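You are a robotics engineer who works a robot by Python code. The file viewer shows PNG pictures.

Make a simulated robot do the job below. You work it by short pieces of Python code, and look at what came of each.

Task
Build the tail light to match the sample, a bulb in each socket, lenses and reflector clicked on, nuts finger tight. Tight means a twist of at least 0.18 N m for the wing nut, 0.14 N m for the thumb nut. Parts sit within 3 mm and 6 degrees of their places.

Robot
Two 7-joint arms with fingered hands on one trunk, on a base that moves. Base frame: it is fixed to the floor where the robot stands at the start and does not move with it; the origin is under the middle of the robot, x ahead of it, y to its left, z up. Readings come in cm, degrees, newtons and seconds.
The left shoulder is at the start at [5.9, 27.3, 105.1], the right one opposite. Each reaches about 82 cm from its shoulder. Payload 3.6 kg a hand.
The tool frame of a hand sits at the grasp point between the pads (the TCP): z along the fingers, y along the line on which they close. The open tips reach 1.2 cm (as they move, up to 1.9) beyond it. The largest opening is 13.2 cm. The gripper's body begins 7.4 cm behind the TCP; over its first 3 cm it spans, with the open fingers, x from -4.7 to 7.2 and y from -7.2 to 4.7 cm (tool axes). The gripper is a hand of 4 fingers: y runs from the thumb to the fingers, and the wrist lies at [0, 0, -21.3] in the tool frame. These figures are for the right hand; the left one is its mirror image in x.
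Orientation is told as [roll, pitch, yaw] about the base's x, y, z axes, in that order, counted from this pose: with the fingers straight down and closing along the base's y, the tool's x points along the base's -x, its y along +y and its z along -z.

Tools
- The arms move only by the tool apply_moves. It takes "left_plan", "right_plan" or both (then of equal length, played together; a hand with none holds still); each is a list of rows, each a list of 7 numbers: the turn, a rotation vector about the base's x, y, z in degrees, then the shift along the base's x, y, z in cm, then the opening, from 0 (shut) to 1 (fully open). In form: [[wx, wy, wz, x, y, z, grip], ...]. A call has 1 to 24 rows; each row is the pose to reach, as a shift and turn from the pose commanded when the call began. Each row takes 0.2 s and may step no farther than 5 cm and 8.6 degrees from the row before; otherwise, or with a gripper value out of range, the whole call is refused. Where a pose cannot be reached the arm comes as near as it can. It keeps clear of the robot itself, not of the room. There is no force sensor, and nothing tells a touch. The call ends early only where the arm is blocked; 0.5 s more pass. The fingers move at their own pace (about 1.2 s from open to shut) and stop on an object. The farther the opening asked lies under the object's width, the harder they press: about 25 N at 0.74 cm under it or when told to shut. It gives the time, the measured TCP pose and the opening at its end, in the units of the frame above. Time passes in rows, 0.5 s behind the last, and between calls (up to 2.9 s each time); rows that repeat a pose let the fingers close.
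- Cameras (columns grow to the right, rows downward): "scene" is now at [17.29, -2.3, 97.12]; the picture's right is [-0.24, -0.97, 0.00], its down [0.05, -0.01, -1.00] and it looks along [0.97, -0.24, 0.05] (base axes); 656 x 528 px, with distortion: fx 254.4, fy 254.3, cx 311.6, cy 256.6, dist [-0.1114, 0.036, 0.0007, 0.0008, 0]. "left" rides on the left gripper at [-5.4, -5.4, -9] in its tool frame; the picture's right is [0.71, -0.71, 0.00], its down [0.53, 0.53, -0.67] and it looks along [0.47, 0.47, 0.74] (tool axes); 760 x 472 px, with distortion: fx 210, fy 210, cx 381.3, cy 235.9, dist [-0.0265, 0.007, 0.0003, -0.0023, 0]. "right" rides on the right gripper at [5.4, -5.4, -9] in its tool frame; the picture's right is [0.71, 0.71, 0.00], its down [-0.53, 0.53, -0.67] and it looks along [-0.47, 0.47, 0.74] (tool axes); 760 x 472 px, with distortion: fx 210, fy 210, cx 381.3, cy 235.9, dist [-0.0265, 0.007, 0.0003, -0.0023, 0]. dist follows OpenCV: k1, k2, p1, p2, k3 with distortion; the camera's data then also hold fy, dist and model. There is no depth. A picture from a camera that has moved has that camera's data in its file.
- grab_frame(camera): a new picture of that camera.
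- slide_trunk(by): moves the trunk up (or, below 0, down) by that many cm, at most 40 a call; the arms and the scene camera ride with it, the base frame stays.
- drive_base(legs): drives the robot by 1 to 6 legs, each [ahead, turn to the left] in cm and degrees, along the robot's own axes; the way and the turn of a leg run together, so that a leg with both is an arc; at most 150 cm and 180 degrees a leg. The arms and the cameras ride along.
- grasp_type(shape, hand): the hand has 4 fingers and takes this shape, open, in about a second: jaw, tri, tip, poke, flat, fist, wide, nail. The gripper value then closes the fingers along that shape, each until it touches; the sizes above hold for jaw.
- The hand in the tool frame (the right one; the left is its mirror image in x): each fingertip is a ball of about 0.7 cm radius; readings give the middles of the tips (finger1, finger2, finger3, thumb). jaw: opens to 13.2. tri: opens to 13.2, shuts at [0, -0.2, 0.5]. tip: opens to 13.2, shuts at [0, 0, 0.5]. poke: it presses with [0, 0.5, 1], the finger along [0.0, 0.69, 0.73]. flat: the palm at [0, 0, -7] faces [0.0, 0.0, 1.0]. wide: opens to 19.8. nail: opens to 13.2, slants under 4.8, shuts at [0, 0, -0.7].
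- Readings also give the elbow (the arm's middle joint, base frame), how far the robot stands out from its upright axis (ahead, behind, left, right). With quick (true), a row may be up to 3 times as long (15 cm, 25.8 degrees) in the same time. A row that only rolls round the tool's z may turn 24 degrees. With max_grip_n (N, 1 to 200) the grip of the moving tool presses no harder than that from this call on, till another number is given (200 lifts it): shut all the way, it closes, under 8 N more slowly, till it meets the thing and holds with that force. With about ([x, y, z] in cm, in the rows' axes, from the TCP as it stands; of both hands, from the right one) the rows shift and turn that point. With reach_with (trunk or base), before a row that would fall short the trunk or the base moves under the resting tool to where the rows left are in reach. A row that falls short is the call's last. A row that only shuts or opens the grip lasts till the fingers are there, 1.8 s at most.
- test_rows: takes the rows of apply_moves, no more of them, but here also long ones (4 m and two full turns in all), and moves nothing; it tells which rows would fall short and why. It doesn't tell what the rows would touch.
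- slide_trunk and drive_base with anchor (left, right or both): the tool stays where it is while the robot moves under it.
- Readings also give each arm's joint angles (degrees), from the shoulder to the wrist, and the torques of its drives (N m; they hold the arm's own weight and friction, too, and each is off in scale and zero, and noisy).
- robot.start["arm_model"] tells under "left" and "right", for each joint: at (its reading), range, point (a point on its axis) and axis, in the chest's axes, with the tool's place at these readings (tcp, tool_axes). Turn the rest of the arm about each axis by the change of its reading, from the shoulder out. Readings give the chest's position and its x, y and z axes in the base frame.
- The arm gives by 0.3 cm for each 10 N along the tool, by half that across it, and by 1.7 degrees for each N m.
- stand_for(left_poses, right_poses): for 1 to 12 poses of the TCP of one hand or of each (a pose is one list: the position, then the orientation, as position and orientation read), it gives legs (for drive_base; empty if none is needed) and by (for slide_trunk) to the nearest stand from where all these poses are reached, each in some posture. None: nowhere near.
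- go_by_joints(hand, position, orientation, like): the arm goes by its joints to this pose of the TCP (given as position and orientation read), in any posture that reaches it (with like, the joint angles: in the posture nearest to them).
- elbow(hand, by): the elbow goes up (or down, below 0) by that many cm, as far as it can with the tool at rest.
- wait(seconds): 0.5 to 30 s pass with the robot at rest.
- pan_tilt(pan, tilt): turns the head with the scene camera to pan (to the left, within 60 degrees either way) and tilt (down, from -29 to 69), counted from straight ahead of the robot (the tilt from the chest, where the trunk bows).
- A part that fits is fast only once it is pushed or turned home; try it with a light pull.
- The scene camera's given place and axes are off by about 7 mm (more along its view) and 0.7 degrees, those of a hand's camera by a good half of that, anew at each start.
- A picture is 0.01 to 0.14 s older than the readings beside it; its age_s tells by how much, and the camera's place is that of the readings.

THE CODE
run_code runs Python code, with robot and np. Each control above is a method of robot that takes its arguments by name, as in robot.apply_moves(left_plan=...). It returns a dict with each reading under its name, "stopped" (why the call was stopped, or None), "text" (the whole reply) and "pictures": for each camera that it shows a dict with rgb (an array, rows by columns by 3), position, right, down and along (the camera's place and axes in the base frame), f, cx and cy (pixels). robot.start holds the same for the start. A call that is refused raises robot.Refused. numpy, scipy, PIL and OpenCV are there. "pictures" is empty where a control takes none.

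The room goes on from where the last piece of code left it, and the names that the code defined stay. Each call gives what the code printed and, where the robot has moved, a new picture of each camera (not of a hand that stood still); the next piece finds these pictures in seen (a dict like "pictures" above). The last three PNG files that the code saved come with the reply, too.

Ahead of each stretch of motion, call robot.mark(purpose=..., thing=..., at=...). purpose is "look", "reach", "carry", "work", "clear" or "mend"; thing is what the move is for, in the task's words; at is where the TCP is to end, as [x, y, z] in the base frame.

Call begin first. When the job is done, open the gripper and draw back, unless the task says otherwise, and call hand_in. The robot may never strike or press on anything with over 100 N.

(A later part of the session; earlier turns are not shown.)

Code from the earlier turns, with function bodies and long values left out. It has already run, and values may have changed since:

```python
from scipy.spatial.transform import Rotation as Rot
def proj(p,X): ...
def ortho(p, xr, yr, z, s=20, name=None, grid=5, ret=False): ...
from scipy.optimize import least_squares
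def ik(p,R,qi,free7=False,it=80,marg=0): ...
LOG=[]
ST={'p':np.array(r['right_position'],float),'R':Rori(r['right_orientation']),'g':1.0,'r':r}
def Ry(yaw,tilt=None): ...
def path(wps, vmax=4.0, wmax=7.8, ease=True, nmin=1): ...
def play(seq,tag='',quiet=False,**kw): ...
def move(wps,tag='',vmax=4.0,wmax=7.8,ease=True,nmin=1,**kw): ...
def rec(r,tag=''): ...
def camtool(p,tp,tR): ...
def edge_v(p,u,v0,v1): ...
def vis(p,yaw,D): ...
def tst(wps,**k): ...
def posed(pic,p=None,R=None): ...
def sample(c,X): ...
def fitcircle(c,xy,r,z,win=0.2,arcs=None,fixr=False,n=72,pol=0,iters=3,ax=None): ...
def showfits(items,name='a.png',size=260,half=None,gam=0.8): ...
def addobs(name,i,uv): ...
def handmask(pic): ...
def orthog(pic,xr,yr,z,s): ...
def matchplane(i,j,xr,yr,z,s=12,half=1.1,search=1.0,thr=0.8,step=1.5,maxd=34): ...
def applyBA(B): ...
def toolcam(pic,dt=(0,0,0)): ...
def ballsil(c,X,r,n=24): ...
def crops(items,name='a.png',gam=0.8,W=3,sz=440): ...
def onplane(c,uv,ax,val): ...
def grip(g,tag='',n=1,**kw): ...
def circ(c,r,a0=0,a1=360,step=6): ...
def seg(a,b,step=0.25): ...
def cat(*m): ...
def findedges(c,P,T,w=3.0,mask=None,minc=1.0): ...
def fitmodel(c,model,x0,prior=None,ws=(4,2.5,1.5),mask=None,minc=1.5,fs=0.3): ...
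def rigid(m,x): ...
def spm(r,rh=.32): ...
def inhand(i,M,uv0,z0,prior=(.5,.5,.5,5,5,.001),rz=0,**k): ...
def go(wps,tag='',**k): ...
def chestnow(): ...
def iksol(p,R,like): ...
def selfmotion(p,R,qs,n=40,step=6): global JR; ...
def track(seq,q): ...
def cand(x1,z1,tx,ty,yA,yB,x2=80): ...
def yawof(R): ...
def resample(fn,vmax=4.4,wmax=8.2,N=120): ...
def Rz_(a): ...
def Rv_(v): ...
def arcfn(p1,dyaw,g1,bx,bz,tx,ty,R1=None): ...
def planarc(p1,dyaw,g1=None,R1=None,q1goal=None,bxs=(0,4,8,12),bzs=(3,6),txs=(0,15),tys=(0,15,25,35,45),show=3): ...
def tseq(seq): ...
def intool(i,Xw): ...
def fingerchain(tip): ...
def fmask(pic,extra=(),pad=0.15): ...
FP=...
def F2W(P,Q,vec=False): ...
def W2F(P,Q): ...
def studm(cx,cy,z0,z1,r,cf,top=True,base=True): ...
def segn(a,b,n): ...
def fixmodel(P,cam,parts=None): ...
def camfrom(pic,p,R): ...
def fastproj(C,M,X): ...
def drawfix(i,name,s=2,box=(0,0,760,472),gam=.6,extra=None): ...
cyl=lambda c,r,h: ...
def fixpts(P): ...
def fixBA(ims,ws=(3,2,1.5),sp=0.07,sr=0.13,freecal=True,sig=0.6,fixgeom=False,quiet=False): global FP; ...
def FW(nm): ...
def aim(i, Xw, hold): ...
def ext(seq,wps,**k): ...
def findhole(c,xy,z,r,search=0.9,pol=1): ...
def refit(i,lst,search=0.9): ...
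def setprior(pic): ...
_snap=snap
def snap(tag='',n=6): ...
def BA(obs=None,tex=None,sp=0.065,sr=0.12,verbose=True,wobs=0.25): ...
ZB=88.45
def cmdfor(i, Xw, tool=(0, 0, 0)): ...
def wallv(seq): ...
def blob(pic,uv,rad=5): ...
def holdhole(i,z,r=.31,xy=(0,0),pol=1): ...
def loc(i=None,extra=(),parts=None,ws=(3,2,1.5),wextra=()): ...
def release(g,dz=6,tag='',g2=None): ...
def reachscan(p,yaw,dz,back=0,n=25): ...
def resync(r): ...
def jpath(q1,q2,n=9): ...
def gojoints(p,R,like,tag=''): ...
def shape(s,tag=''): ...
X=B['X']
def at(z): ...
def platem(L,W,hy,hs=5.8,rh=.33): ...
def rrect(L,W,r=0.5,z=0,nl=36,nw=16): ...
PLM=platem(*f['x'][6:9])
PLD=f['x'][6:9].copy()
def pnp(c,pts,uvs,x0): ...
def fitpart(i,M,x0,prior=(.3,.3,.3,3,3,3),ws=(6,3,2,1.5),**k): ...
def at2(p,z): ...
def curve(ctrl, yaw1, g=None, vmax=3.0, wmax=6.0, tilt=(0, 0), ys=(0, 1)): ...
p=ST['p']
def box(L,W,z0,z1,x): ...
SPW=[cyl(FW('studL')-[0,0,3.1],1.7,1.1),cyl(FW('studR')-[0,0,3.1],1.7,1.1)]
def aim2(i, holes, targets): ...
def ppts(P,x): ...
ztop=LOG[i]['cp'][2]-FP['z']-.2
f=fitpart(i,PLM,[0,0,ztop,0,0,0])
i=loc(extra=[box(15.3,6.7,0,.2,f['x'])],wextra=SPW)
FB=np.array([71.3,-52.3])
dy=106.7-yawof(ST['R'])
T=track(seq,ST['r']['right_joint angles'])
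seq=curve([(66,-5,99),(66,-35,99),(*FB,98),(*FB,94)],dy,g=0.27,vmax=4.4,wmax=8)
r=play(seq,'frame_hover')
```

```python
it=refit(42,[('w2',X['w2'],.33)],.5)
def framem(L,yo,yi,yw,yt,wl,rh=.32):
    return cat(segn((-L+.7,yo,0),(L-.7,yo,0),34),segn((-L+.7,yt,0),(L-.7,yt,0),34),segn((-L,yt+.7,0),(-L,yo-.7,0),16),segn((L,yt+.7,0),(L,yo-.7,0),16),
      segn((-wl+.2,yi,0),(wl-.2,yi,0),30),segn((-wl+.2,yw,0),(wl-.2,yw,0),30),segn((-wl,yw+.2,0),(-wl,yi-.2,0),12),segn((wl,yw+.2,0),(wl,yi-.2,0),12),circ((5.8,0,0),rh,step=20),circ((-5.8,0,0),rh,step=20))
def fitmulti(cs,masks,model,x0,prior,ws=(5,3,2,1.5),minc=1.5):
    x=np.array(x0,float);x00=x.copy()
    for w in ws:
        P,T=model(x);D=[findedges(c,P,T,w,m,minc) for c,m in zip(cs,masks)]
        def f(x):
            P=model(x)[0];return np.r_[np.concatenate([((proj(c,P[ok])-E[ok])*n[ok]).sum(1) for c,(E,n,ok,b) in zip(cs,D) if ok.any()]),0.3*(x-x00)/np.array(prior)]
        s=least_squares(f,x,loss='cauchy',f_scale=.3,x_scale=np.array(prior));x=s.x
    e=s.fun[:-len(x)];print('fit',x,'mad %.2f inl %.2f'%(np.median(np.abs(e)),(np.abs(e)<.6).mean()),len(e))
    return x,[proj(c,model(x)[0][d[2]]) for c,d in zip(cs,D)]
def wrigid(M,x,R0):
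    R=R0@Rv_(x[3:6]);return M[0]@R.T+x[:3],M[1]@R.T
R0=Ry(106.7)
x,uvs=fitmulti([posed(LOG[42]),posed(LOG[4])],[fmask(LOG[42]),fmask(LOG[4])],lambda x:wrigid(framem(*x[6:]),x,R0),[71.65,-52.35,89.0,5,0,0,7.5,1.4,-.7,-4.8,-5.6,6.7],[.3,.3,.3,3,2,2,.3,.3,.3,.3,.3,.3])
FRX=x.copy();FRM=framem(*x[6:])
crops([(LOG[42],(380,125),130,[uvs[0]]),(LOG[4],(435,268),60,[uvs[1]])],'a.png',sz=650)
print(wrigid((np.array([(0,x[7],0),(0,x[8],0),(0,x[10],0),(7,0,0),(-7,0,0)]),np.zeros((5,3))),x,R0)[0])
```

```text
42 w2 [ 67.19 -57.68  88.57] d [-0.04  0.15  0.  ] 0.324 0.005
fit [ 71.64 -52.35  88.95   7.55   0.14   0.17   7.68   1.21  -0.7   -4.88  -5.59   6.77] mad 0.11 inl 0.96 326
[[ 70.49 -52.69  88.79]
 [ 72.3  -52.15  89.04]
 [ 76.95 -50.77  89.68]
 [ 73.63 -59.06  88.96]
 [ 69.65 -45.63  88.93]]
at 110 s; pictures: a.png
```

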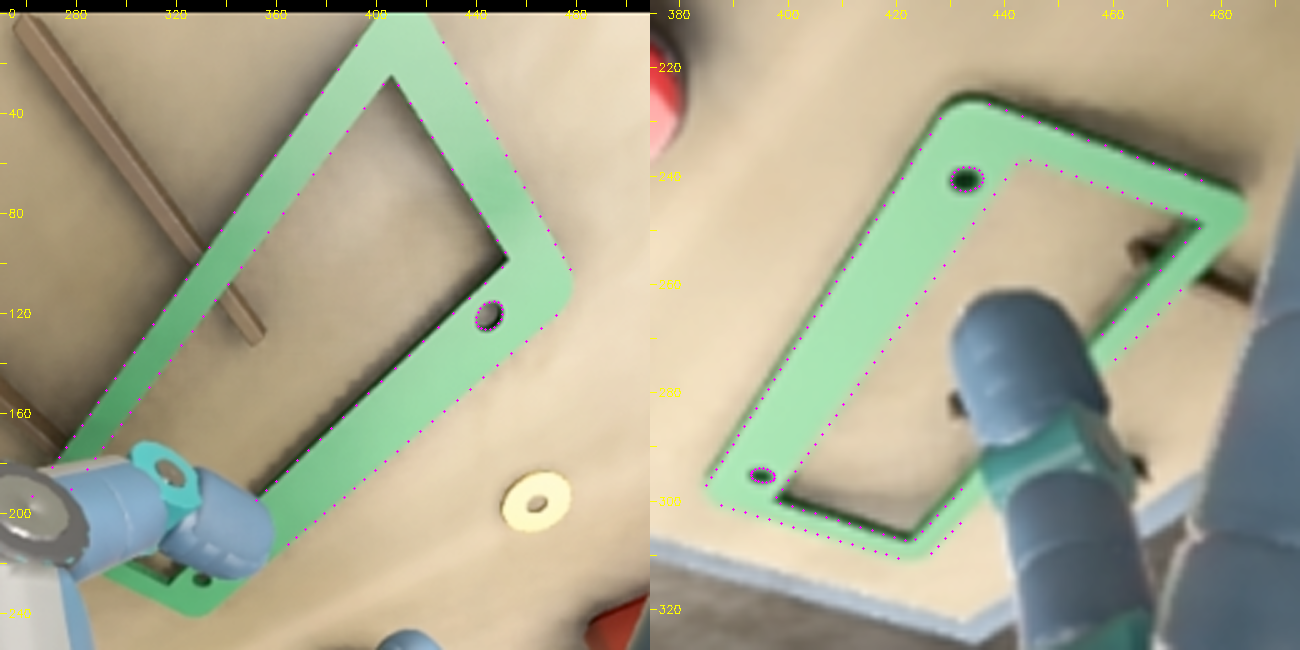

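```python
bc=wrigid((np.array([(0,.255,0.)]),np.zeros((1,3))),FRX,R0)[0][0]
pc=cmdfor(42,[bc[0],bc[1],0]);dz=pc[2];print(pc);R=Rz_(-FRX[5])@ST['R']
seq=path([(at2(pc,91),R,.25),(at2(pc,89.1),R,.25)],vmax=1.5)+[(at2(pc,z),R,.25) for z in(88.7,88.45,88.45)]
r=play(seq,'frame_down',max_grip_n=5);print(r['right_fingertips'])
r=grip(0.0,'frame_pinch');print(r['right_fingertips'])
p=ST['p'].copy()
r=play([(p+[0,0,z],R,0.0) for z in(0,0.15,.4,.75,1.2,1.8)],'frame_lift1',max_grip_n=3);print(r['right_fingertips'])
f=fitpart(len(LOG)-1,FRM,[0,-.25,-.3,7,0,0],prior=(.3,.3,.3,6,3,3),ws=(9,6,3,2,1.5));FX_=f['x']
crops([(LOG[-1],(400,150),160,[f['uv']])],'a.png',sz=700)
```

```text
Traceback (most recent call last):
  File "code86", line 3, in <module>
    pc=cmdfor(42,[bc[0],bc[1],0]);dz=pc[2];print(pc);R=Rz_(-FRX[5])@ST['R']
  File "code53", line 5, in cmdfor
    return np.array(Xw)-LOG[i]['eR']@np.array(tool)+(LOG[i]['cp0']-LOG[i]['ep'])
                        ~~~~~~^^^^^^
KeyError: 'eR'
at 110 s; pictures: none, as the robot has not moved
```

```python
for p_ in LOG: p_.setdefault('ep',p_['cp'].copy());p_.setdefault('eR',p_['cR'].copy())
def snap(tag='',n=6):
    pic=_snap(tag,n);setprior(pic);pic['ep']=pic['cp'].copy();pic['eR']=pic['cR'].copy();return pic
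pc=cmdfor(42,[bc[0],bc[1],0]);dz=pc[2];print(pc);R=Rz_(-FRX[5])@ST['R']
seq=path([(at2(pc,91),R,.25),(at2(pc,89.1),R,.25)],vmax=1.5)+[(at2(pc,z),R,.25) for z in(88.7,88.45,88.45)]
r=play(seq,'frame_down',max_grip_n=5);print(r['right_fingertips'])
r=grip(0.0,'frame_pinch');print(r['right_fingertips'])
p=ST['p'].copy()
r=play([(p+[0,0,z],R,0.0) for z in(0,0.15,.4,.75,1.2,1.8)],'frame_lift1',max_grip_n=3);print(r['right_fingertips'])
f=fitpart(len(LOG)-1,FRM,[0,-.25,-.3,7,0,0],prior=(.3,.3,.3,6,3,3),ws=(9,6,3,2,1.5));FX_=f['x']
crops([(LOG[-1],(400,150),160,[f['uv']])],'a.png',sz=700)
```

```text
[ 71.43 -52.33  -0.09]
t 111.6 stop None pos [71.31, -52.54, 88.82] ori [0.2, 0.1, 106.7] open 3.37 nail
   q [-33.1, 65.3, -111.3, 57.0, -92.9, -50.6, 77.4] tau [-8.0, 11.31, -3.25, -0.06, 0.13, -0.1, -0.08] elb [66.97, -30.4, 128.29] chest [13.12, -16.36, 139.28]
   err [-0.12 -0.21  0.46] [-0.15  0.16  0.17] pic 43
[[9.59, 0.06, -1.02], [-0.05, 2.36, -0.75], [-9.61, -0.05, -0.99], [0.03, -2.31, -0.65]]
t 112.3 stop None pos [71.35, -52.51, 88.81] ori [0.1, 0.1, 106.7] open 2.22 nail
   q [-33.1, 65.4, -111.3, 57.0, -92.8, -50.6, 77.4] tau [-8.37, 10.88, -3.49, -0.2, 0.05, -0.05, -0.05] elb [67.06, -30.31, 128.17] chest [13.12, -16.37, 139.28]
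   err [-0.08 -0.18  0.45] [-0.12  0.07  0.17] pic 44
[[9.59, 0.06, -1.02], [-0.07, 1.52, -0.64], [-9.61, -0.05, -0.99], [-0.02, -1.67, -0.64]]
t 114.0 stop None pos [71.37, -52.62, 90.48] ori [0.1, 0.1, 106.7] open 1.52 nail
   q [-33.6, 68.2, -111.2, 60.9, -92.7, -51.5, 75.6] tau [-9.27, 11.88, -3.82, -0.08, 0.13, -0.14, -0.07] elb [67.52, -29.9, 129.49] chest [13.14, -16.38, 139.27]
   err [-0.06 -0.29  0.32] [-0.12  0.07  0.17] pic 45
[[8.76, -0.08, -0.17], [0.06, 1.31, -0.73], [-8.75, 0.08, -0.21], [-0.02, -1.44, -0.74]]
part 45 [ 0.13 -0.33 -0.4  14.05  0.16  0.28] sd [0.   0.   0.01 0.18 0.07 0.05] 0.09 0.84 128
at 114 s; pictures: scene, right, a.png
```

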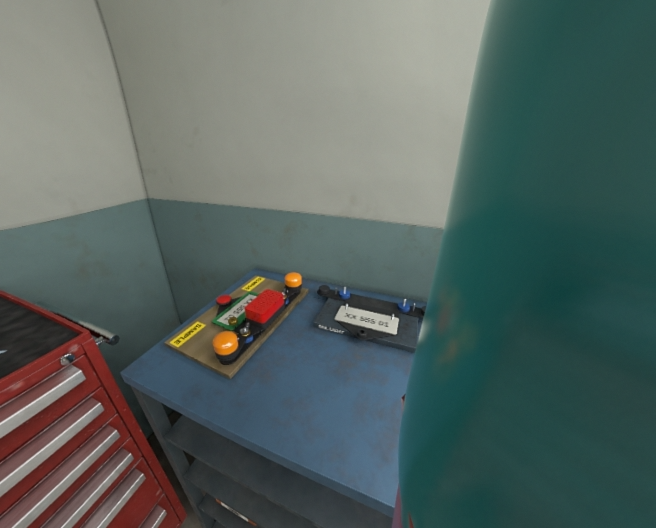

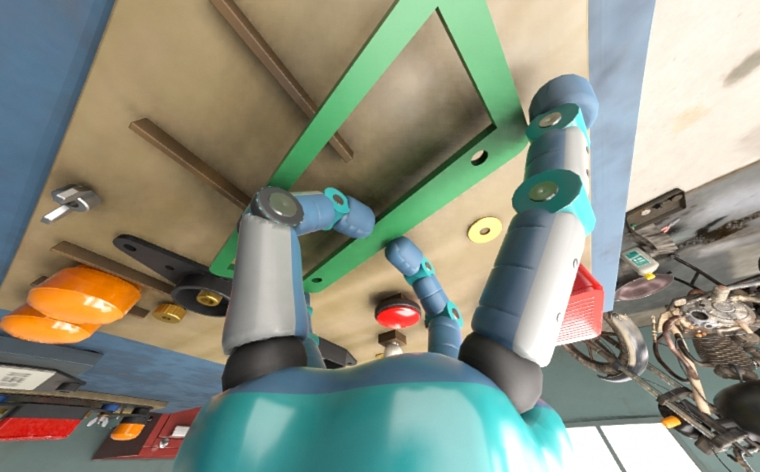

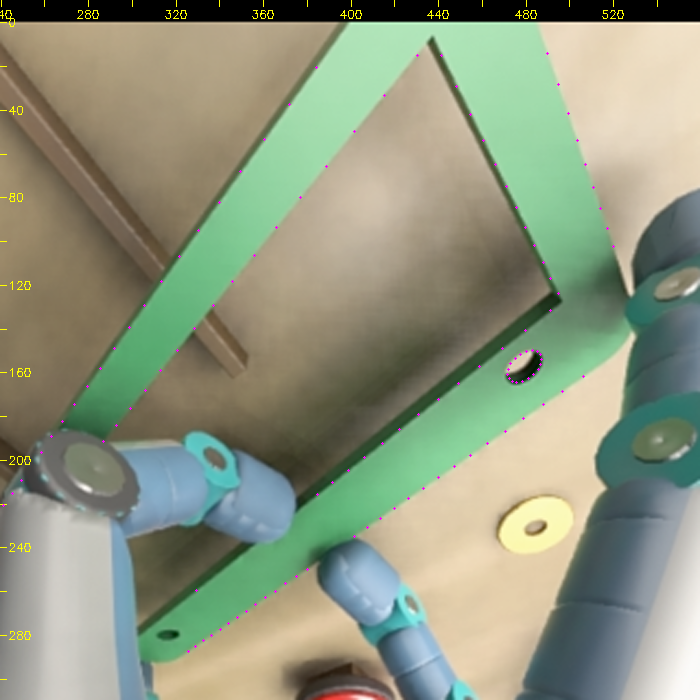

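```python
from math import comb
def curve2(ctrl,yaw1,R1=None,g=None,vmax=3.0,wmax=6.0,tilt=(0,0),ys=(0,1),gs=(0,1)):
    P=np.array([ST['p']]+[np.array(c,float) for c in ctrl]);R0=ST['R'].copy();g0=ST['g'];g=g0 if g is None else g;n=len(P)-1
    ex=np.zeros(3) if R1 is None else Rot.from_matrix((Rz_(yaw1)@R0).T@R1).as_rotvec(degrees=True)
    def fn(s):
        p=sum(comb(n,k)*s**k*(1-s)**(n-k)*P[k] for k in range(n+1));t=np.clip((s-ys[0])/(ys[1]-ys[0]),0,1);b=np.sin(np.pi*s)
        return p,Rv_([tilt[0]*b,tilt[1]*b,0])@Rz_(yaw1*t)@R0@Rv_(ex*t),g0+(g-g0)*np.clip((s-gs[0])/(gs[1]-gs[0]),0,1)
    return resample(fn,vmax,wmax)
def toolfor(x,Rdes,Odes):
    R=Rdes@Rv_(x[3:6]).T;return np.array(Odes)-R@x[:3],R
def report(seq,every=3):
    T=track(seq,ST['r']['right_joint angles']);print('rows',len(seq),'test',tseq(seq),'maxstep',np.abs(np.diff(T[:,:7],axis=0)).max(0).round(),'wall',wallv(seq).round(1),'ikerr %.2f'%T[:,7].max());print(np.round(T[[*range(0,len(T)-1,every),len(T)-1]]))
Rdes=Ry(FP['th']-90)
p1,R1=toolfor(FX_,Rdes,F2W(FP,(-FP['xs'],0,4.3)))
p=ST['p']
seq=curve2([p+[0,0,9],(64,-38,98),(66,-8,98),p1+[0,0,4],p1],-190.5,R1,vmax=3.6,wmax=8.0,ys=(.08,.95))
report(seq)
```

```text
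right hand would fall short: row 22, 23, 24 (row 22: joint 3, 7 at its end (1 is at the shoulder); short by 0.4 cm and 78.0 degrees; another posture of the arm reaches the last pose; with reach_with the robot looks for a place from which the rows are in reach)
rows 26 test False maxstep [ 5.  5.  2.  8. 22.  4. 11.] wall [35.7 37.9] ikerr 0.01
[[ -34.   71. -111.   66.  -92.  -52.   73.    0.   68.  -29.  131.]
 [ -30.   82. -112.   83.  -92.  -50.   87.    0.   71.  -26.  135.]
 [ -24.   92. -111.   98.  -91.  -44.  107.    0.   72.  -22.  139.]
 [ -16.  102. -107.  111.  -87.  -35.  126.    0.   72.  -19.  144.]
 [  -7.  108. -100.  119.  -72.  -24.  139.    0.   72.  -17.  147.]
 [   4.  110.  -93.  122.  -29.  -15.  127.    0.   72.  -16.  147.]
 [  17.  106.  -90.  118.   27.  -19.  101.    0.   72.  -15.  146.]
 [  25.   99.  -86.  110.   50.  -30.  104.    0.   73.  -12.  143.]
 [  29.   92.  -83.  101.   59.  -40.  118.    0.   72.  -10.  139.]
 [  29.   90.  -83.   98.   60.  -40.  119.    0.   72.   -9.  138.]]
at 114 s; pictures: scene
```

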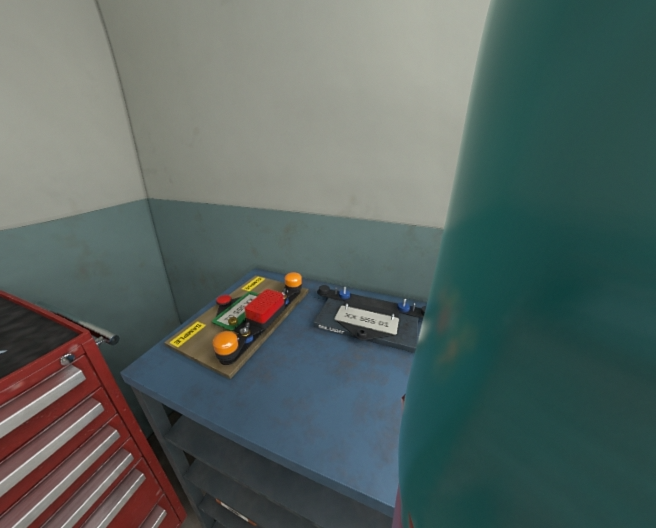

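```python
def torows(seq,p0=None,R0=None):
    p0=ST['p'] if p0 is None else p0;R0=ST['R'] if R0 is None else R0;out=[];prev=np.zeros(3)
    for p,R,g in seq:
        v=Rot.from_matrix(R@R0.T).as_rotvec(degrees=True);n=np.linalg.norm(v)
        if n>1e-6:
            c=[v/n*(n+360*k) for k in(-1,0,1)];v=min(c,key=lambda a:np.linalg.norm(a-prev))
        prev=v;out.append([float(x) for x in np.r_[v,p-p0,np.clip(g,0,1)]])
    return out
print(tseq(seq))
```

```text
True
at 114 s; pictures: scene
```

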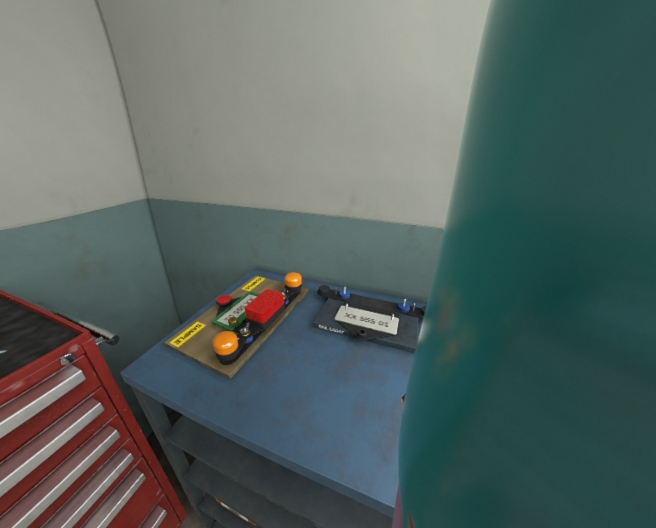

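```python
robot.mark(purpose='carry',thing='green frame',at=[74.7,7.9,90.5])
r=play(curve2([p+[0,0,2.5],p+[-.5,1.5,5]],-14,vmax=1.5,ys=(.4,1)),'frame_lift2')
f=fitpart(len(LOG)-1,FRM,FX_);FX_=f['x']
p1,R1=toolfor(FX_,Rdes,F2W(FP,(-FP['xs'],0,4.3)));p=ST['p']
seq=curve2([p+[-4,10,3],(64,-10,98),p1+[0,0,3],p1],-176.5,R1,vmax=4.0,wmax=8.2)
assert len(seq)<=24 and tseq(seq)
r=play(seq,'frame_over');print(r['right_fingertips'])
f=fitpart(len(LOG)-1,FRM,FX_);FX_=f['x']
def frmask(x):
    o=[]
    for (a,b,c_,d_) in((-7.9,7.9,-.9,1.4),(-7.9,7.9,-5.8,-4.7),(-7.9,-6.6,-5.8,1.4),(6.6,7.9,-5.8,1.4)):
        o.append(ppts([(u,v,z) for u in(a,b) for v in(c_,d_) for z in(0,.4)],x))
    return o
PLW=F2W(FP,[(u,v,.2) for u in(-11.1,-4.5) for v in(-7.6,7.6)])
i=loc(extra=frmask(FX_),wextra=SPW+[PLW],ws=(5,3,2,1.5))
drawfix(i,'a.png',2,(100,0,760,360))
```

```text
t 115.4 stop None pos [70.84, -51.0, 95.44] ori [0.1, 0.1, 92.4] open 1.52 nail
   q [-32.9, 78.1, -113.1, 76.0, -90.8, -53.9, 82.4] tau [-7.56, 11.35, -4.52, -0.12, -0.03, 0.04, 0.02] elb [69.87, -27.49, 133.8] chest [13.3, -16.41, 139.29]
   err [-0.09 -0.17  0.28] [-0.1   0.1  -0.13] pic 46
part 46 [ 0.12 -0.34 -0.41 13.91 -0.03  0.55] sd [0.01 0.01 0.01 0.23 0.09 0.04] 0.2 0.83 126
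t 120.3 stop None pos [75.1, 7.74, 93.94] ori [14.1, 0.4, -83.4] open 1.4 nail
   q [27.0, 91.0, -80.8, 99.5, 59.2, -40.1, 119.1] tau [4.34, 11.4, 3.53, 0.41, -0.17, -0.15, 0.01] elb [72.39, -9.59, 138.59] chest [13.26, -16.26, 139.14]
   err [-0.03 -0.05  0.26] [ 0.46 -0.13 -0.16] pic 47
[[8.76, -0.08, -0.17], [-0.06, 1.15, -0.63], [-8.75, 0.08, -0.21], [0.02, -1.45, -0.73]]
part 47 [ 0.06 -0.42 -0.43 13.61 -0.55  0.21] sd [0.01 0.01 0.02 0.29 0.13 0.04] 0.26 0.89 124
 pic 47 frame_over [ 0.04 -0.07  0.02 -0.16  0.08  0.17] sd [0.01 0.01 0.01] 140 mad 0.17
at 120 s; pictures: scene, right, a.png
```

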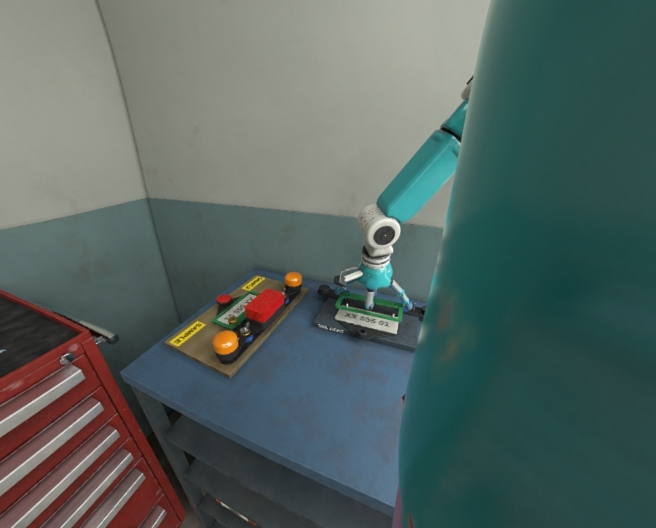

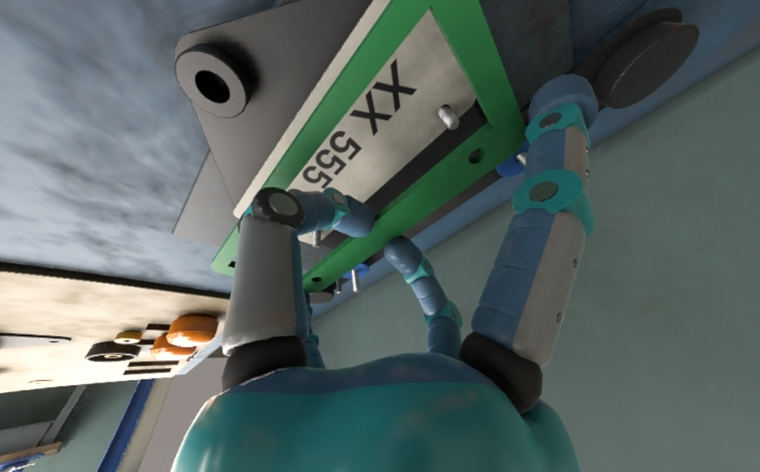

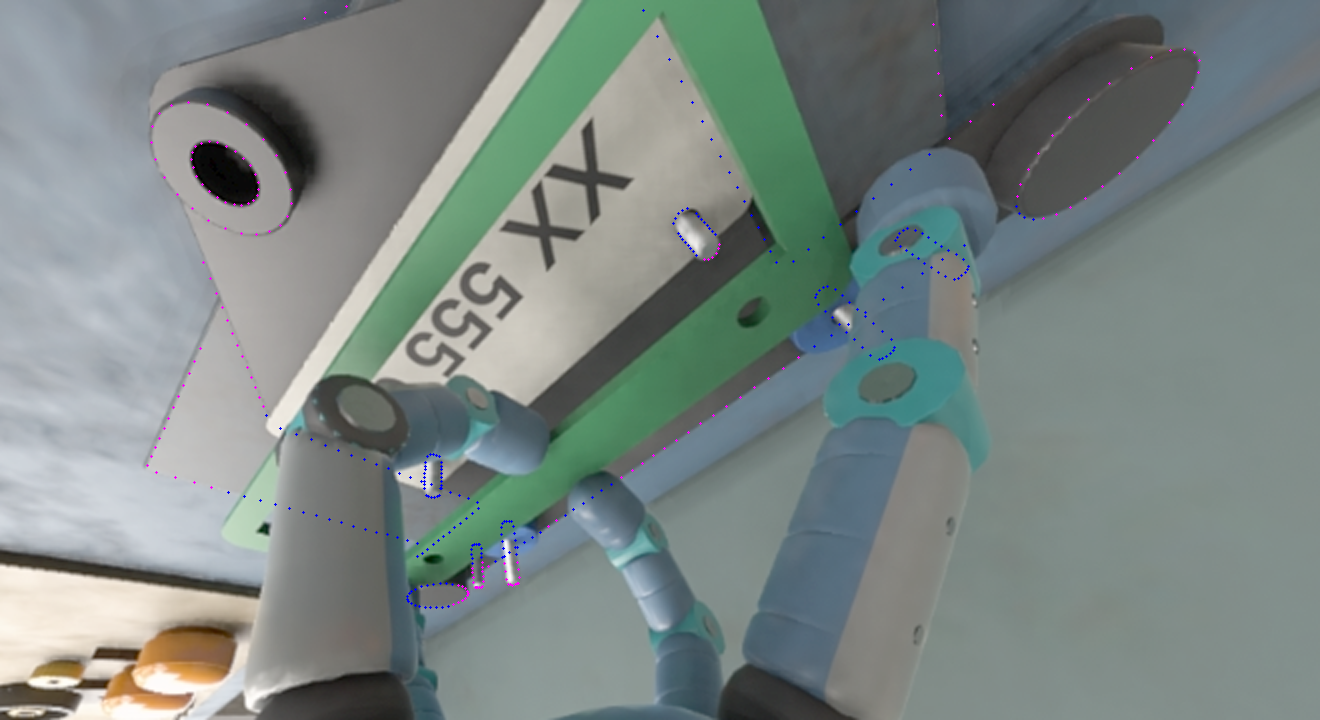

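```python
L_,yo,yi,yw,yt,wl=FRX[6:]
def framesil(t,rh=.32):
    # camera is on the -y, +x side: the lower edge is the outline where a side face looks at the camera
    return cat(segn((-L_+.7,yo,0),(L_-.7,yo,0),34),segn((-L_+.7,yt,t),(L_-.7,yt,t),34),segn((-L_,yt+.7,0),(-L_,yo-.7,0),16),segn((L_,yt+.7,0),(L_,yo-.7,0),16),
      segn((-wl+.2,yi,t),(wl-.2,yi,t),30),segn((-wl+.2,yw,0),(wl-.2,yw,0),30),segn((wl,yw+.2,t),(wl,yi-.2,t),12),circ((5.8,0,0),rh,step=15),circ((-5.8,0,0),rh,step=15))
for j in(45,46,47):
    f=fitmodel(toolcam(LOG[j]),lambda x:rigid(framesil(x[6]),x),np.r_[FX_,.35],[.3,.3,.3,3,3,3,.1],ws=(3,2,1.5),mask=fmask(LOG[j]));print(j,f['x'],f['sd'],f['mad'],f['inl'])
FX_=f['x'][:6];FT=f['x'][6];FRS=framesil(FT)
tc=toolcam(LOG[47]);holes=ppts([(5.8,0,0),(-5.8,0,0)],FX_)
crops([(LOG[47],proj(tc,holes[0]),22,[f['uv']]),(LOG[47],proj(tc,holes[1]),16,[f['uv']]),(LOG[47],(400,150),150,[f['uv']])],'a.png',gam=.6)
d,dyw=aim2(47,ppts([(5.8,0,FT),(-5.8,0,FT)],FX_),[FW('shL'),FW('shR')])
```

```text
45 [ 0.14 -0.32 -0.38 13.81  0.18  0.25  0.35] [0.   0.   0.01 0.16 0.07 0.03 0.01] 0.09317221278131549 0.8636363636363636
46 [ 0.14 -0.33 -0.38 13.72  0.16  0.28  0.34] [0.   0.   0.01 0.16 0.08 0.04 0.01] 0.10983411764632087 0.8582089552238806
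47 [ 0.12 -0.35 -0.28 11.34 -0.34  0.09  0.39] [0.   0.   0.01 0.19 0.12 0.03 0.01] 0.1292074739760067 0.8582089552238806
aim2 shift [-0.12  0.06 -2.19] yaw -0.42 gaps [2.19 2.19] raw [-0.08  0.09 -0.16  0.04]
at 120 s; pictures: a.png
```

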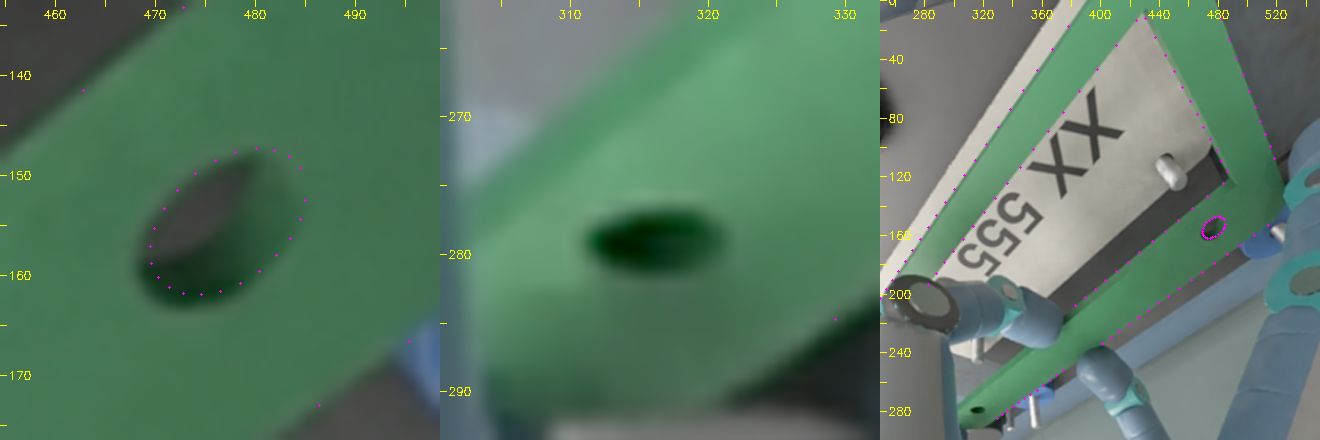

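```python
def framesil2(D,t=.35,rh=.32,hs=8):
    L_,yo,yi,yw,yt,wl=D
    return cat(segn((-L_+.7,yo,0),(L_-.7,yo,0),34),segn((-L_+.7,yt,t),(L_-.7,yt,t),34),segn((-L_,yt+.7,0),(-L_,yo-.7,0),16),segn((L_,yt+.7,0),(L_,yo-.7,0),16),
      segn((-wl+.2,yi,t),(wl-.2,yi,t),30),segn((-wl+.2,yw,0),(wl-.2,yw,0),30),segn((wl,yw+.2,t),(wl,yi-.2,t),12),circ((5.8,0,0),rh,step=hs),circ((-5.8,0,0),rh,step=hs))
def fm2(pic):
    m=fmask(pic,pad=0.0);m[268:292,308:330]=0;return m
for j in(45,46):
    f=fitmodel(toolcam(LOG[j]),lambda x:rigid(framesil2(x[6:12],x[12],x[13]),x),np.r_[.14,-.32,-.38,13.8,.17,.26,FRX[6:],.35,.32],[.3,.3,.3,3,3,3]+[.05]*8,ws=(3,2,1.5),mask=fm2(LOG[j]));print(j,f['x'],f['mad'],f['inl'])
FD=f['x'][6:12];FT=f['x'][12];FRS=framesil2(FD,FT,f['x'][13])
for x0 in([.14,-.32,-.38,13.8,.17,.26],[.06,-.42,-.43,13.6,-.5,.2],[.1,-.38,-.33,12.5,-.3,.1]):
    f=fitmodel(toolcam(LOG[47]),lambda x:rigid(FRS,x),x0,[.3,.3,.3,3,3,3],ws=(5,3,2,1.5),mask=fm2(LOG[47]));print(f['x'],f['mad'],f['inl'])
FX_=f['x'];holes=ppts([(5.8,0,0),(-5.8,0,0)],FX_)
crops([(LOG[47],proj(tc,holes[0]),22,[f['uv']]),(LOG[47],proj(tc,holes[1]),16,[f['uv']]),(LOG[47],(400,150),150,[f['uv']])],'a.png',gam=.6)
d,dyw=aim2(47,ppts([(5.8,0,FT),(-5.8,0,FT)],FX_),[FW('shL'),FW('shR')])
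```

```text
45 [ 0.09 -0.36 -0.44 14.1   0.21  0.22  7.69  1.2  -0.71 -4.85 -5.56  6.8   0.35  0.33] 0.08641557773340024 0.9466019417475728
46 [ 0.1  -0.34 -0.42 13.91  0.14  0.24  7.7   1.18 -0.71 -4.87 -5.57  6.8   0.35  0.34] 0.12204568501234148 0.9473684210526315
[ 0.07 -0.37 -0.33 11.94 -0.27  0.04] 0.20591652269941935 0.8333333333333334
[ 0.07 -0.37 -0.33 11.93 -0.29  0.02] 0.2113672129356246 0.819047619047619
[ 0.07 -0.37 -0.33 11.94 -0.27  0.03] 0.2188922757090871 0.8285714285714286
aim2 shift [-0.09  0.11 -2.28] yaw -0.49 gaps [2.29 2.27] raw [-0.04  0.15 -0.13  0.09]
at 120 s; pictures: a.png
```

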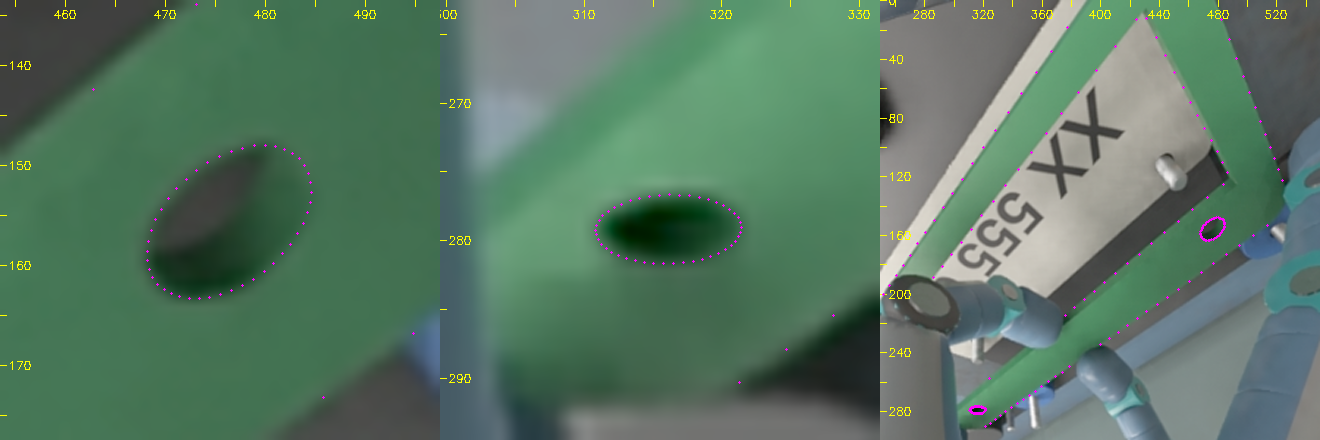

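```python
def servo(i,x,Rdes,Odes,gain=1.0):
    # command that puts the held part (pose x in the tool) at Rdes,Odes, given what picture i shows
    pe,Re=toolfor(x,Rdes,Odes);dR=Re@LOG[i]['eR'].T;dp=pe-LOG[i]['ep']
    print('servo dp',dp,'dR',Rot.from_matrix(dR).as_rotvec(degrees=True))
    return LOG[i]['cp0']+dp,dR@LOG[i]['cR0']
p1,R1=servo(47,FX_,Rdes,F2W(FP,(-FP['xs'],0,FP['hss']+FT+.3)))
r=move([(p1,R1,None)],'frame_near',vmax=0.7)
def frcheck():
    global FX_
    i=len(LOG)-1
    f=fitmodel(toolcam(LOG[i]),lambda x:rigid(FRS,x),FX_,[.3,.3,.3,3,3,3],ws=(4,3,2,1.5),mask=fm2(LOG[i]));print(f['x'],f['mad'],f['inl']);FX_=f['x']
    loc(extra=frmask(FX_),wextra=SPW+[PLW]);holes=ppts([(5.8,0,FT),(-5.8,0,FT)],FX_)
    d,dyw=aim2(i,holes,[FW('shL'),FW('shR')]);c=posed(LOG[i]);tc=toolcam(LOG[i])
    print('thin bar Z',W2F(FP,ppts([(0,-5.3,FT)],FX_)@LOG[i]['eR'].T+LOG[i]['ep']))
    crops([(LOG[i],proj(tc,holes[k]),(24,16)[k],[f['uv'],proj(c,circ(FW(n),.2,step=20)[0])]) for k,n in enumerate(('shL','shR'))],'a.png',gam=.6)
    return d,dyw
d,dyw=frcheck()
```

```text
servo dp [-0.08  0.12 -1.99] dR [-0.3   2.   -0.49]
t 121.3 stop None pos [75.18, 7.69, 91.83] ori [11.9, -0.3, -83.7] open 1.39 nail
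   q [26.6, 87.5, -81.2, 94.5, 63.4, -38.4, 115.0] tau [5.53, 11.86, 3.28, 0.05, -0.12, -0.13, 0.01] elb [72.08, -8.86, 136.77] chest [13.26, -16.26, 139.14]
   err [ 0.13 -0.21  0.15] [-0.19 -0.03  0.02] pic 48
[ 0.07 -0.37 -0.33 12.16  0.   -0.18] 0.22016242490722054 0.8104265402843602
 pic 48 frame_near [-0.05 -0.06 -0.05 -0.09 -0.03 -0.08] sd [0.01 0.01 0.01] 140 mad 0.18
aim2 shift [ 0.03  0.02 -0.12] yaw -0.17 gaps [0.09 0.14] raw [0.05 0.05 0.02 0.  ]
thin bar Z [[-10.93  -0.04   1.77]]
at 121 s; pictures: scene, right, a.png
```

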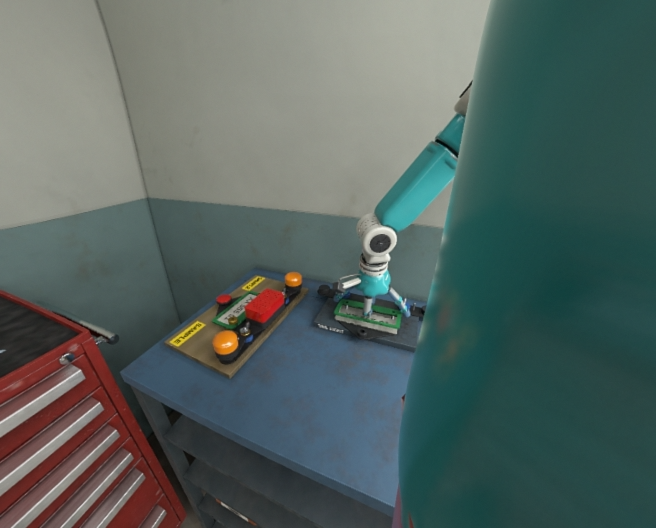

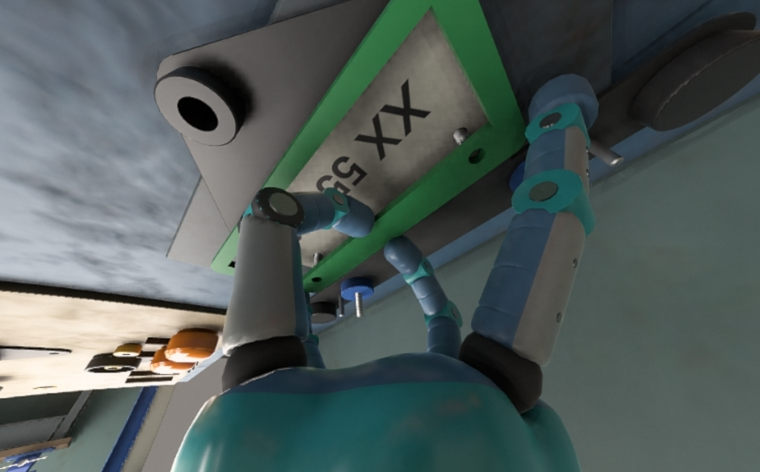

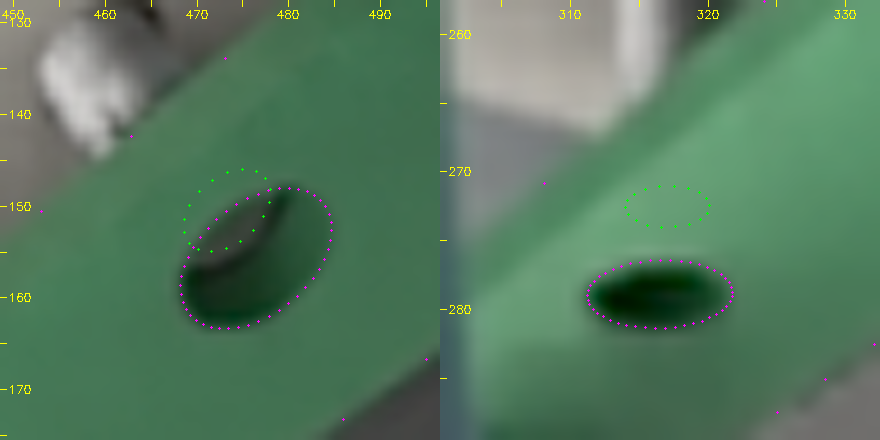

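```python
r=move([(ST['p']+[d[0],d[1],-0.1],Rz_(dyw*.7)@ST['R'],None),(ST['p']+[d[0],d[1],-0.95],None,None)],'frame_in',vmax=0.25,ease=False);print(r['right_fingertips'])
d,dyw=frcheck()
```

```text
t 122.6 stop None pos [75.08, 7.86, 90.96] ori [11.9, -0.3, -83.7] open 1.41 nail
   q [26.2, 86.1, -81.2, 93.0, 62.8, -38.0, 115.3] tau [5.79, 11.26, 3.51, -0.06, 0.04, 0.03, -0.07] elb [72.4, -8.64, 135.92] chest [13.26, -16.28, 139.14]
   err [-0.   -0.06  0.23] [-0.19 -0.03  0.14] pic 49
[[8.76, -0.08, -0.17], [-0.06, 1.15, -0.63], [-8.75, 0.08, -0.21], [0.02, -1.45, -0.73]]
[ 0.05 -0.37 -0.38 12.71  0.63 -0.65] 0.47282908983884175 0.5921787709497207
 pic 49 frame_in [-0.04 -0.04 -0.05 -0.08 -0.03 -0.02] sd [0.   0.01 0.01] 142 mad 0.24
aim2 shift [ 0.08 -0.04  0.71] yaw -0.70 gaps [-0.68 -0.74] raw [ 0.15 -0.    0.01 -0.06]
thin bar Z [[-10.97  -0.02   1.  ]]
at 123 s; pictures: scene, right, a.png
```

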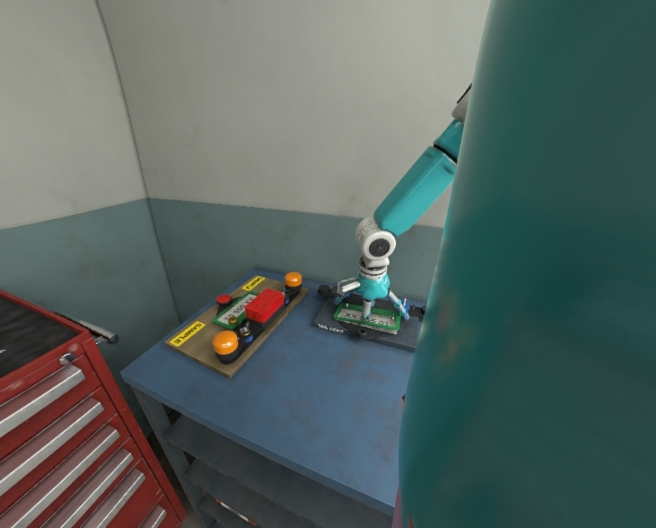

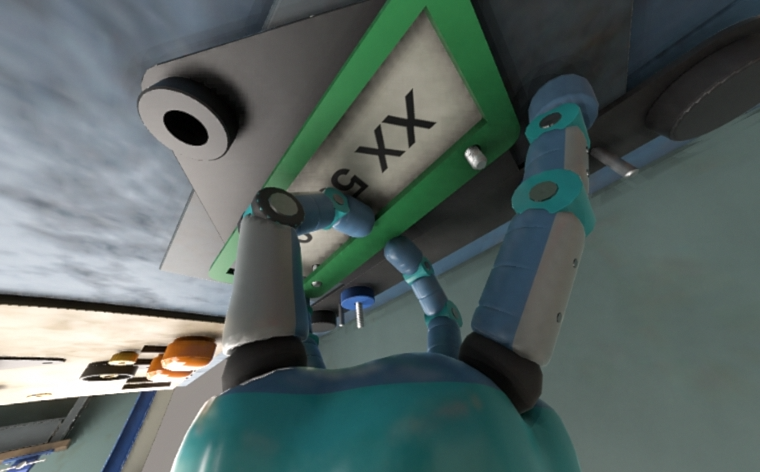

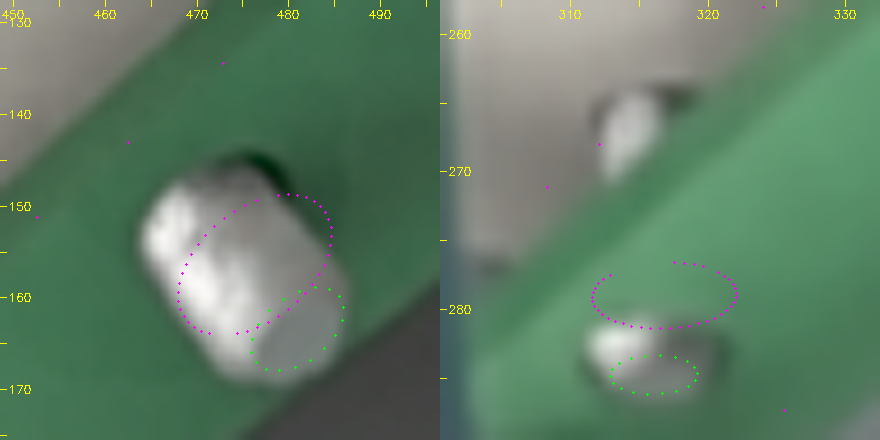

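```python
r=move([(ST['p']+[0,0,-0.35],None,None)],'frame_low',vmax=0.2,ease=False)
robot.mark(purpose='clear',thing='green frame',at=[74.7,7.9,97])
p=ST['p'].copy();R=ST['R'].copy();Rv=Ry(FP['th']-90)
seq=[(p,R,.24)]+ext([(p+[0,0,.7],R,.24)],[(p+[0,0,2.5],R,.24),(p+[0,0,7],Rv,.24)],vmax=1.8,ease=False)
r=play(seq,'frame_done')
i=len(LOG)-1
i=loc(wextra=SPW+[F2W(FP,[(u,v,z) for u in(-11.4,-4.2) for v in(-7.9,7.9) for z in(0,.8)])],ws=(5,3,2,1.5))
x,uvs=fitmulti([posed(LOG[i])],[fmask(LOG[i],pad=0)],lambda x:wrigid(FRS,x,Rdes),[*F2W(FP,(-5.59,0,.6)),0,0,0],[.3,.3,.3,3,3,3])
print(W2F(FP,wrigid((np.array([(5.8,0,0),(-5.8,0,0),(0,-5.3,0)]),np.zeros((3,3))),x,Rdes)[0]))
crops([(LOG[i],(390,125),125,[uvs[0]])],'a.png',sz=900,gam=.7)
```

```text
t 123.3 stop None pos [75.0, 7.95, 90.6] ori [12.1, -0.4, -83.9] open 1.41 nail
   q [26.1, 85.6, -81.2, 92.4, 62.6, -37.9, 115.3] tau [5.1, 10.82, 3.56, 0.36, -0.03, 0.18, -0.04] elb [71.91, -8.57, 135.58] chest [13.27, -16.28, 139.14]
   err [-0.08  0.03  0.22] [-0.27 -0.24 -0.06] pic 50
t 125.7 stop None pos [75.12, 8.03, 97.53] ori [0.0, 0.0, -83.9] open 3.13 nail
   q [27.7, 96.2, -77.8, 94.2, 96.5, -38.7, 85.0] tau [5.03, 12.38, 3.72, -0.78, 0.08, -0.1, -0.06] elb [72.15, -10.62, 141.07] chest [13.26, -16.3, 139.15]
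   err [0.04 0.11 0.15] [ 0.    0.   -0.12] pic 51
 pic 51 frame_done [ 0.04  0.04 -0.03 -0.01  0.01  0.15] sd [0.02 0.01 0.01] 174 mad 0.22
fit [74.59  7.89 90.51  0.68 -0.01 -0.15] mad 0.11 inl 0.85 177
[[ -5.71   5.85   0.82]
 [ -5.68  -5.75   0.82]
 [-10.99   0.03   0.88]]
at 126 s; pictures: scene, right, a.png
```

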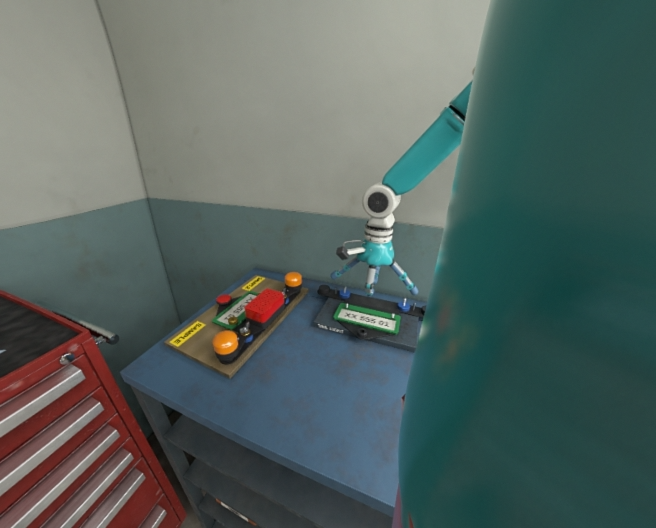

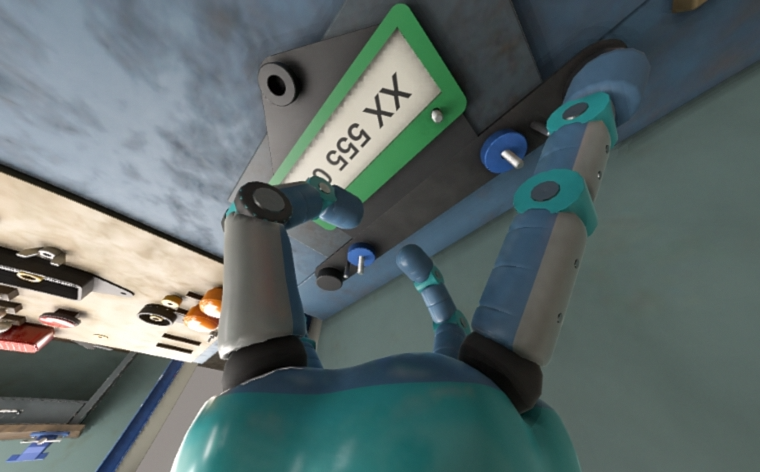

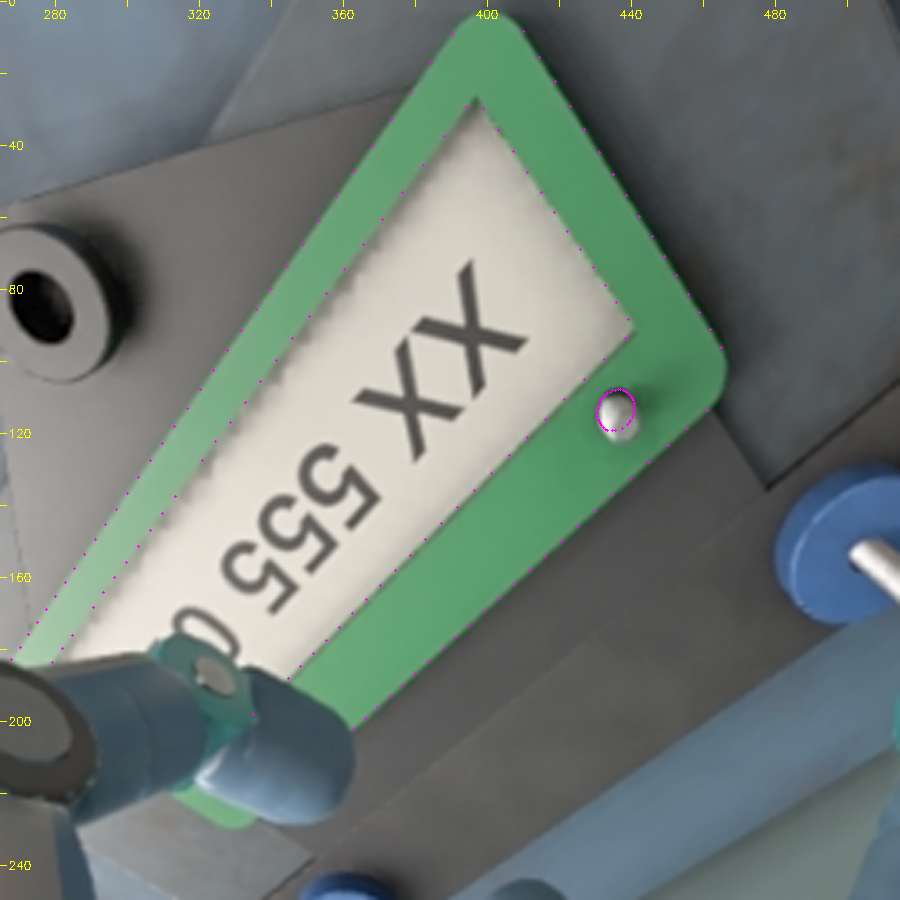

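```python
robot.mark(purpose='reach',thing='first thumb nut',at=[71.4,-29.6,90])
r=shape('jaw')
th1=X['th1'];dy=47-yawof(ST['R'])
seq=curve2([(68,-2,100),(66,-22,100),(th1[0],th1[1],99),(th1[0],th1[1],93.3)],dy,g=0.25,vmax=4.0,wmax=8.2,ys=(0,.9),gs=(0,.8));report(seq,5)
assert tseq(seq)
r=play(seq,'th1_hover',max_grip_n=10);print(r['right_fingertips'])
i=len(LOG)-1
it=refit(i,[('th1',th1,.33)],.5);f=it[0][1]
f2=fitcircle(posed(LOG[i]),f['c'][:2],1.12,th1[2],.2);print(f2['c'],f2['r'])
ortho(posed(LOG[i]),(64,82),(-40,-19),th1[2],45,'a.png',grid=2)
```

```text
t 126.6 stop None pos [75.09, 8.02, 97.52] ori [0.1, 0.0, -83.8] open 12.63 jaw
   q [27.7, 96.2, -77.8, 94.3, 96.3, -38.7, 85.1] tau [4.26, 12.63, 3.52, -0.39, -0.05, 0.04, 0.01] elb [72.15, -10.62, 141.07] chest [13.26, -16.27, 139.14]
[[7.41, -0.1, 0.42], [0.05, 7.06, 0.57], [-7.42, -0.01, 0.37], [-0.05, -7.12, 0.53]] pic 51
rows 18 test True maxstep [ 4.  4.  9.  6. 25.  4. 14.] wall [32.2 42.2] ikerr 0.01
[[  27.   97.  -78.   97.   94.  -37.   84.    0.   73.  -11.  142.]
 [  14.  112.  -87.  122.   62.  -19.   73.    0.   72.  -15.  148.]
 [  19.  113. -119.  122.  -41.  -13.  124.    0.   71.  -17.  149.]
 [  12.  103. -127.  110.  -77.  -26.  119.    0.   73.  -16.  144.]
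 [  10.   96. -127.  104.  -77.  -29.  115.    0.   73.  -16.  140.]]
t 130.7 stop None pos [71.26, -29.94, 93.55] ori [0.0, 0.2, 46.9] open 3.23 jaw
   q [5.3, 97.6, -122.5, 105.1, -77.7, -27.7, 114.6] tau [-1.83, 12.93, -2.68, 0.62, 0.1, 0.05, -0.08] elb [72.76, -16.76, 140.84] chest [13.27, -16.21, 139.17]
   err [-0.19 -0.32  0.25] [-0.15  0.14 -0.1 ] pic 52
[[2.32, 0.01, 0.52], [0.03, 2.2, 0.53], [-2.32, 0.01, 0.45], [-0.01, -2.28, 0.52]]
52 th1 [ 71.41 -29.68  89.65] d [-0.04 -0.07  0.  ] 0.324 0.004
[ 71.42 -29.74  89.65] 1.0913676382914106
at 131 s; pictures: scene, right, a.png
```

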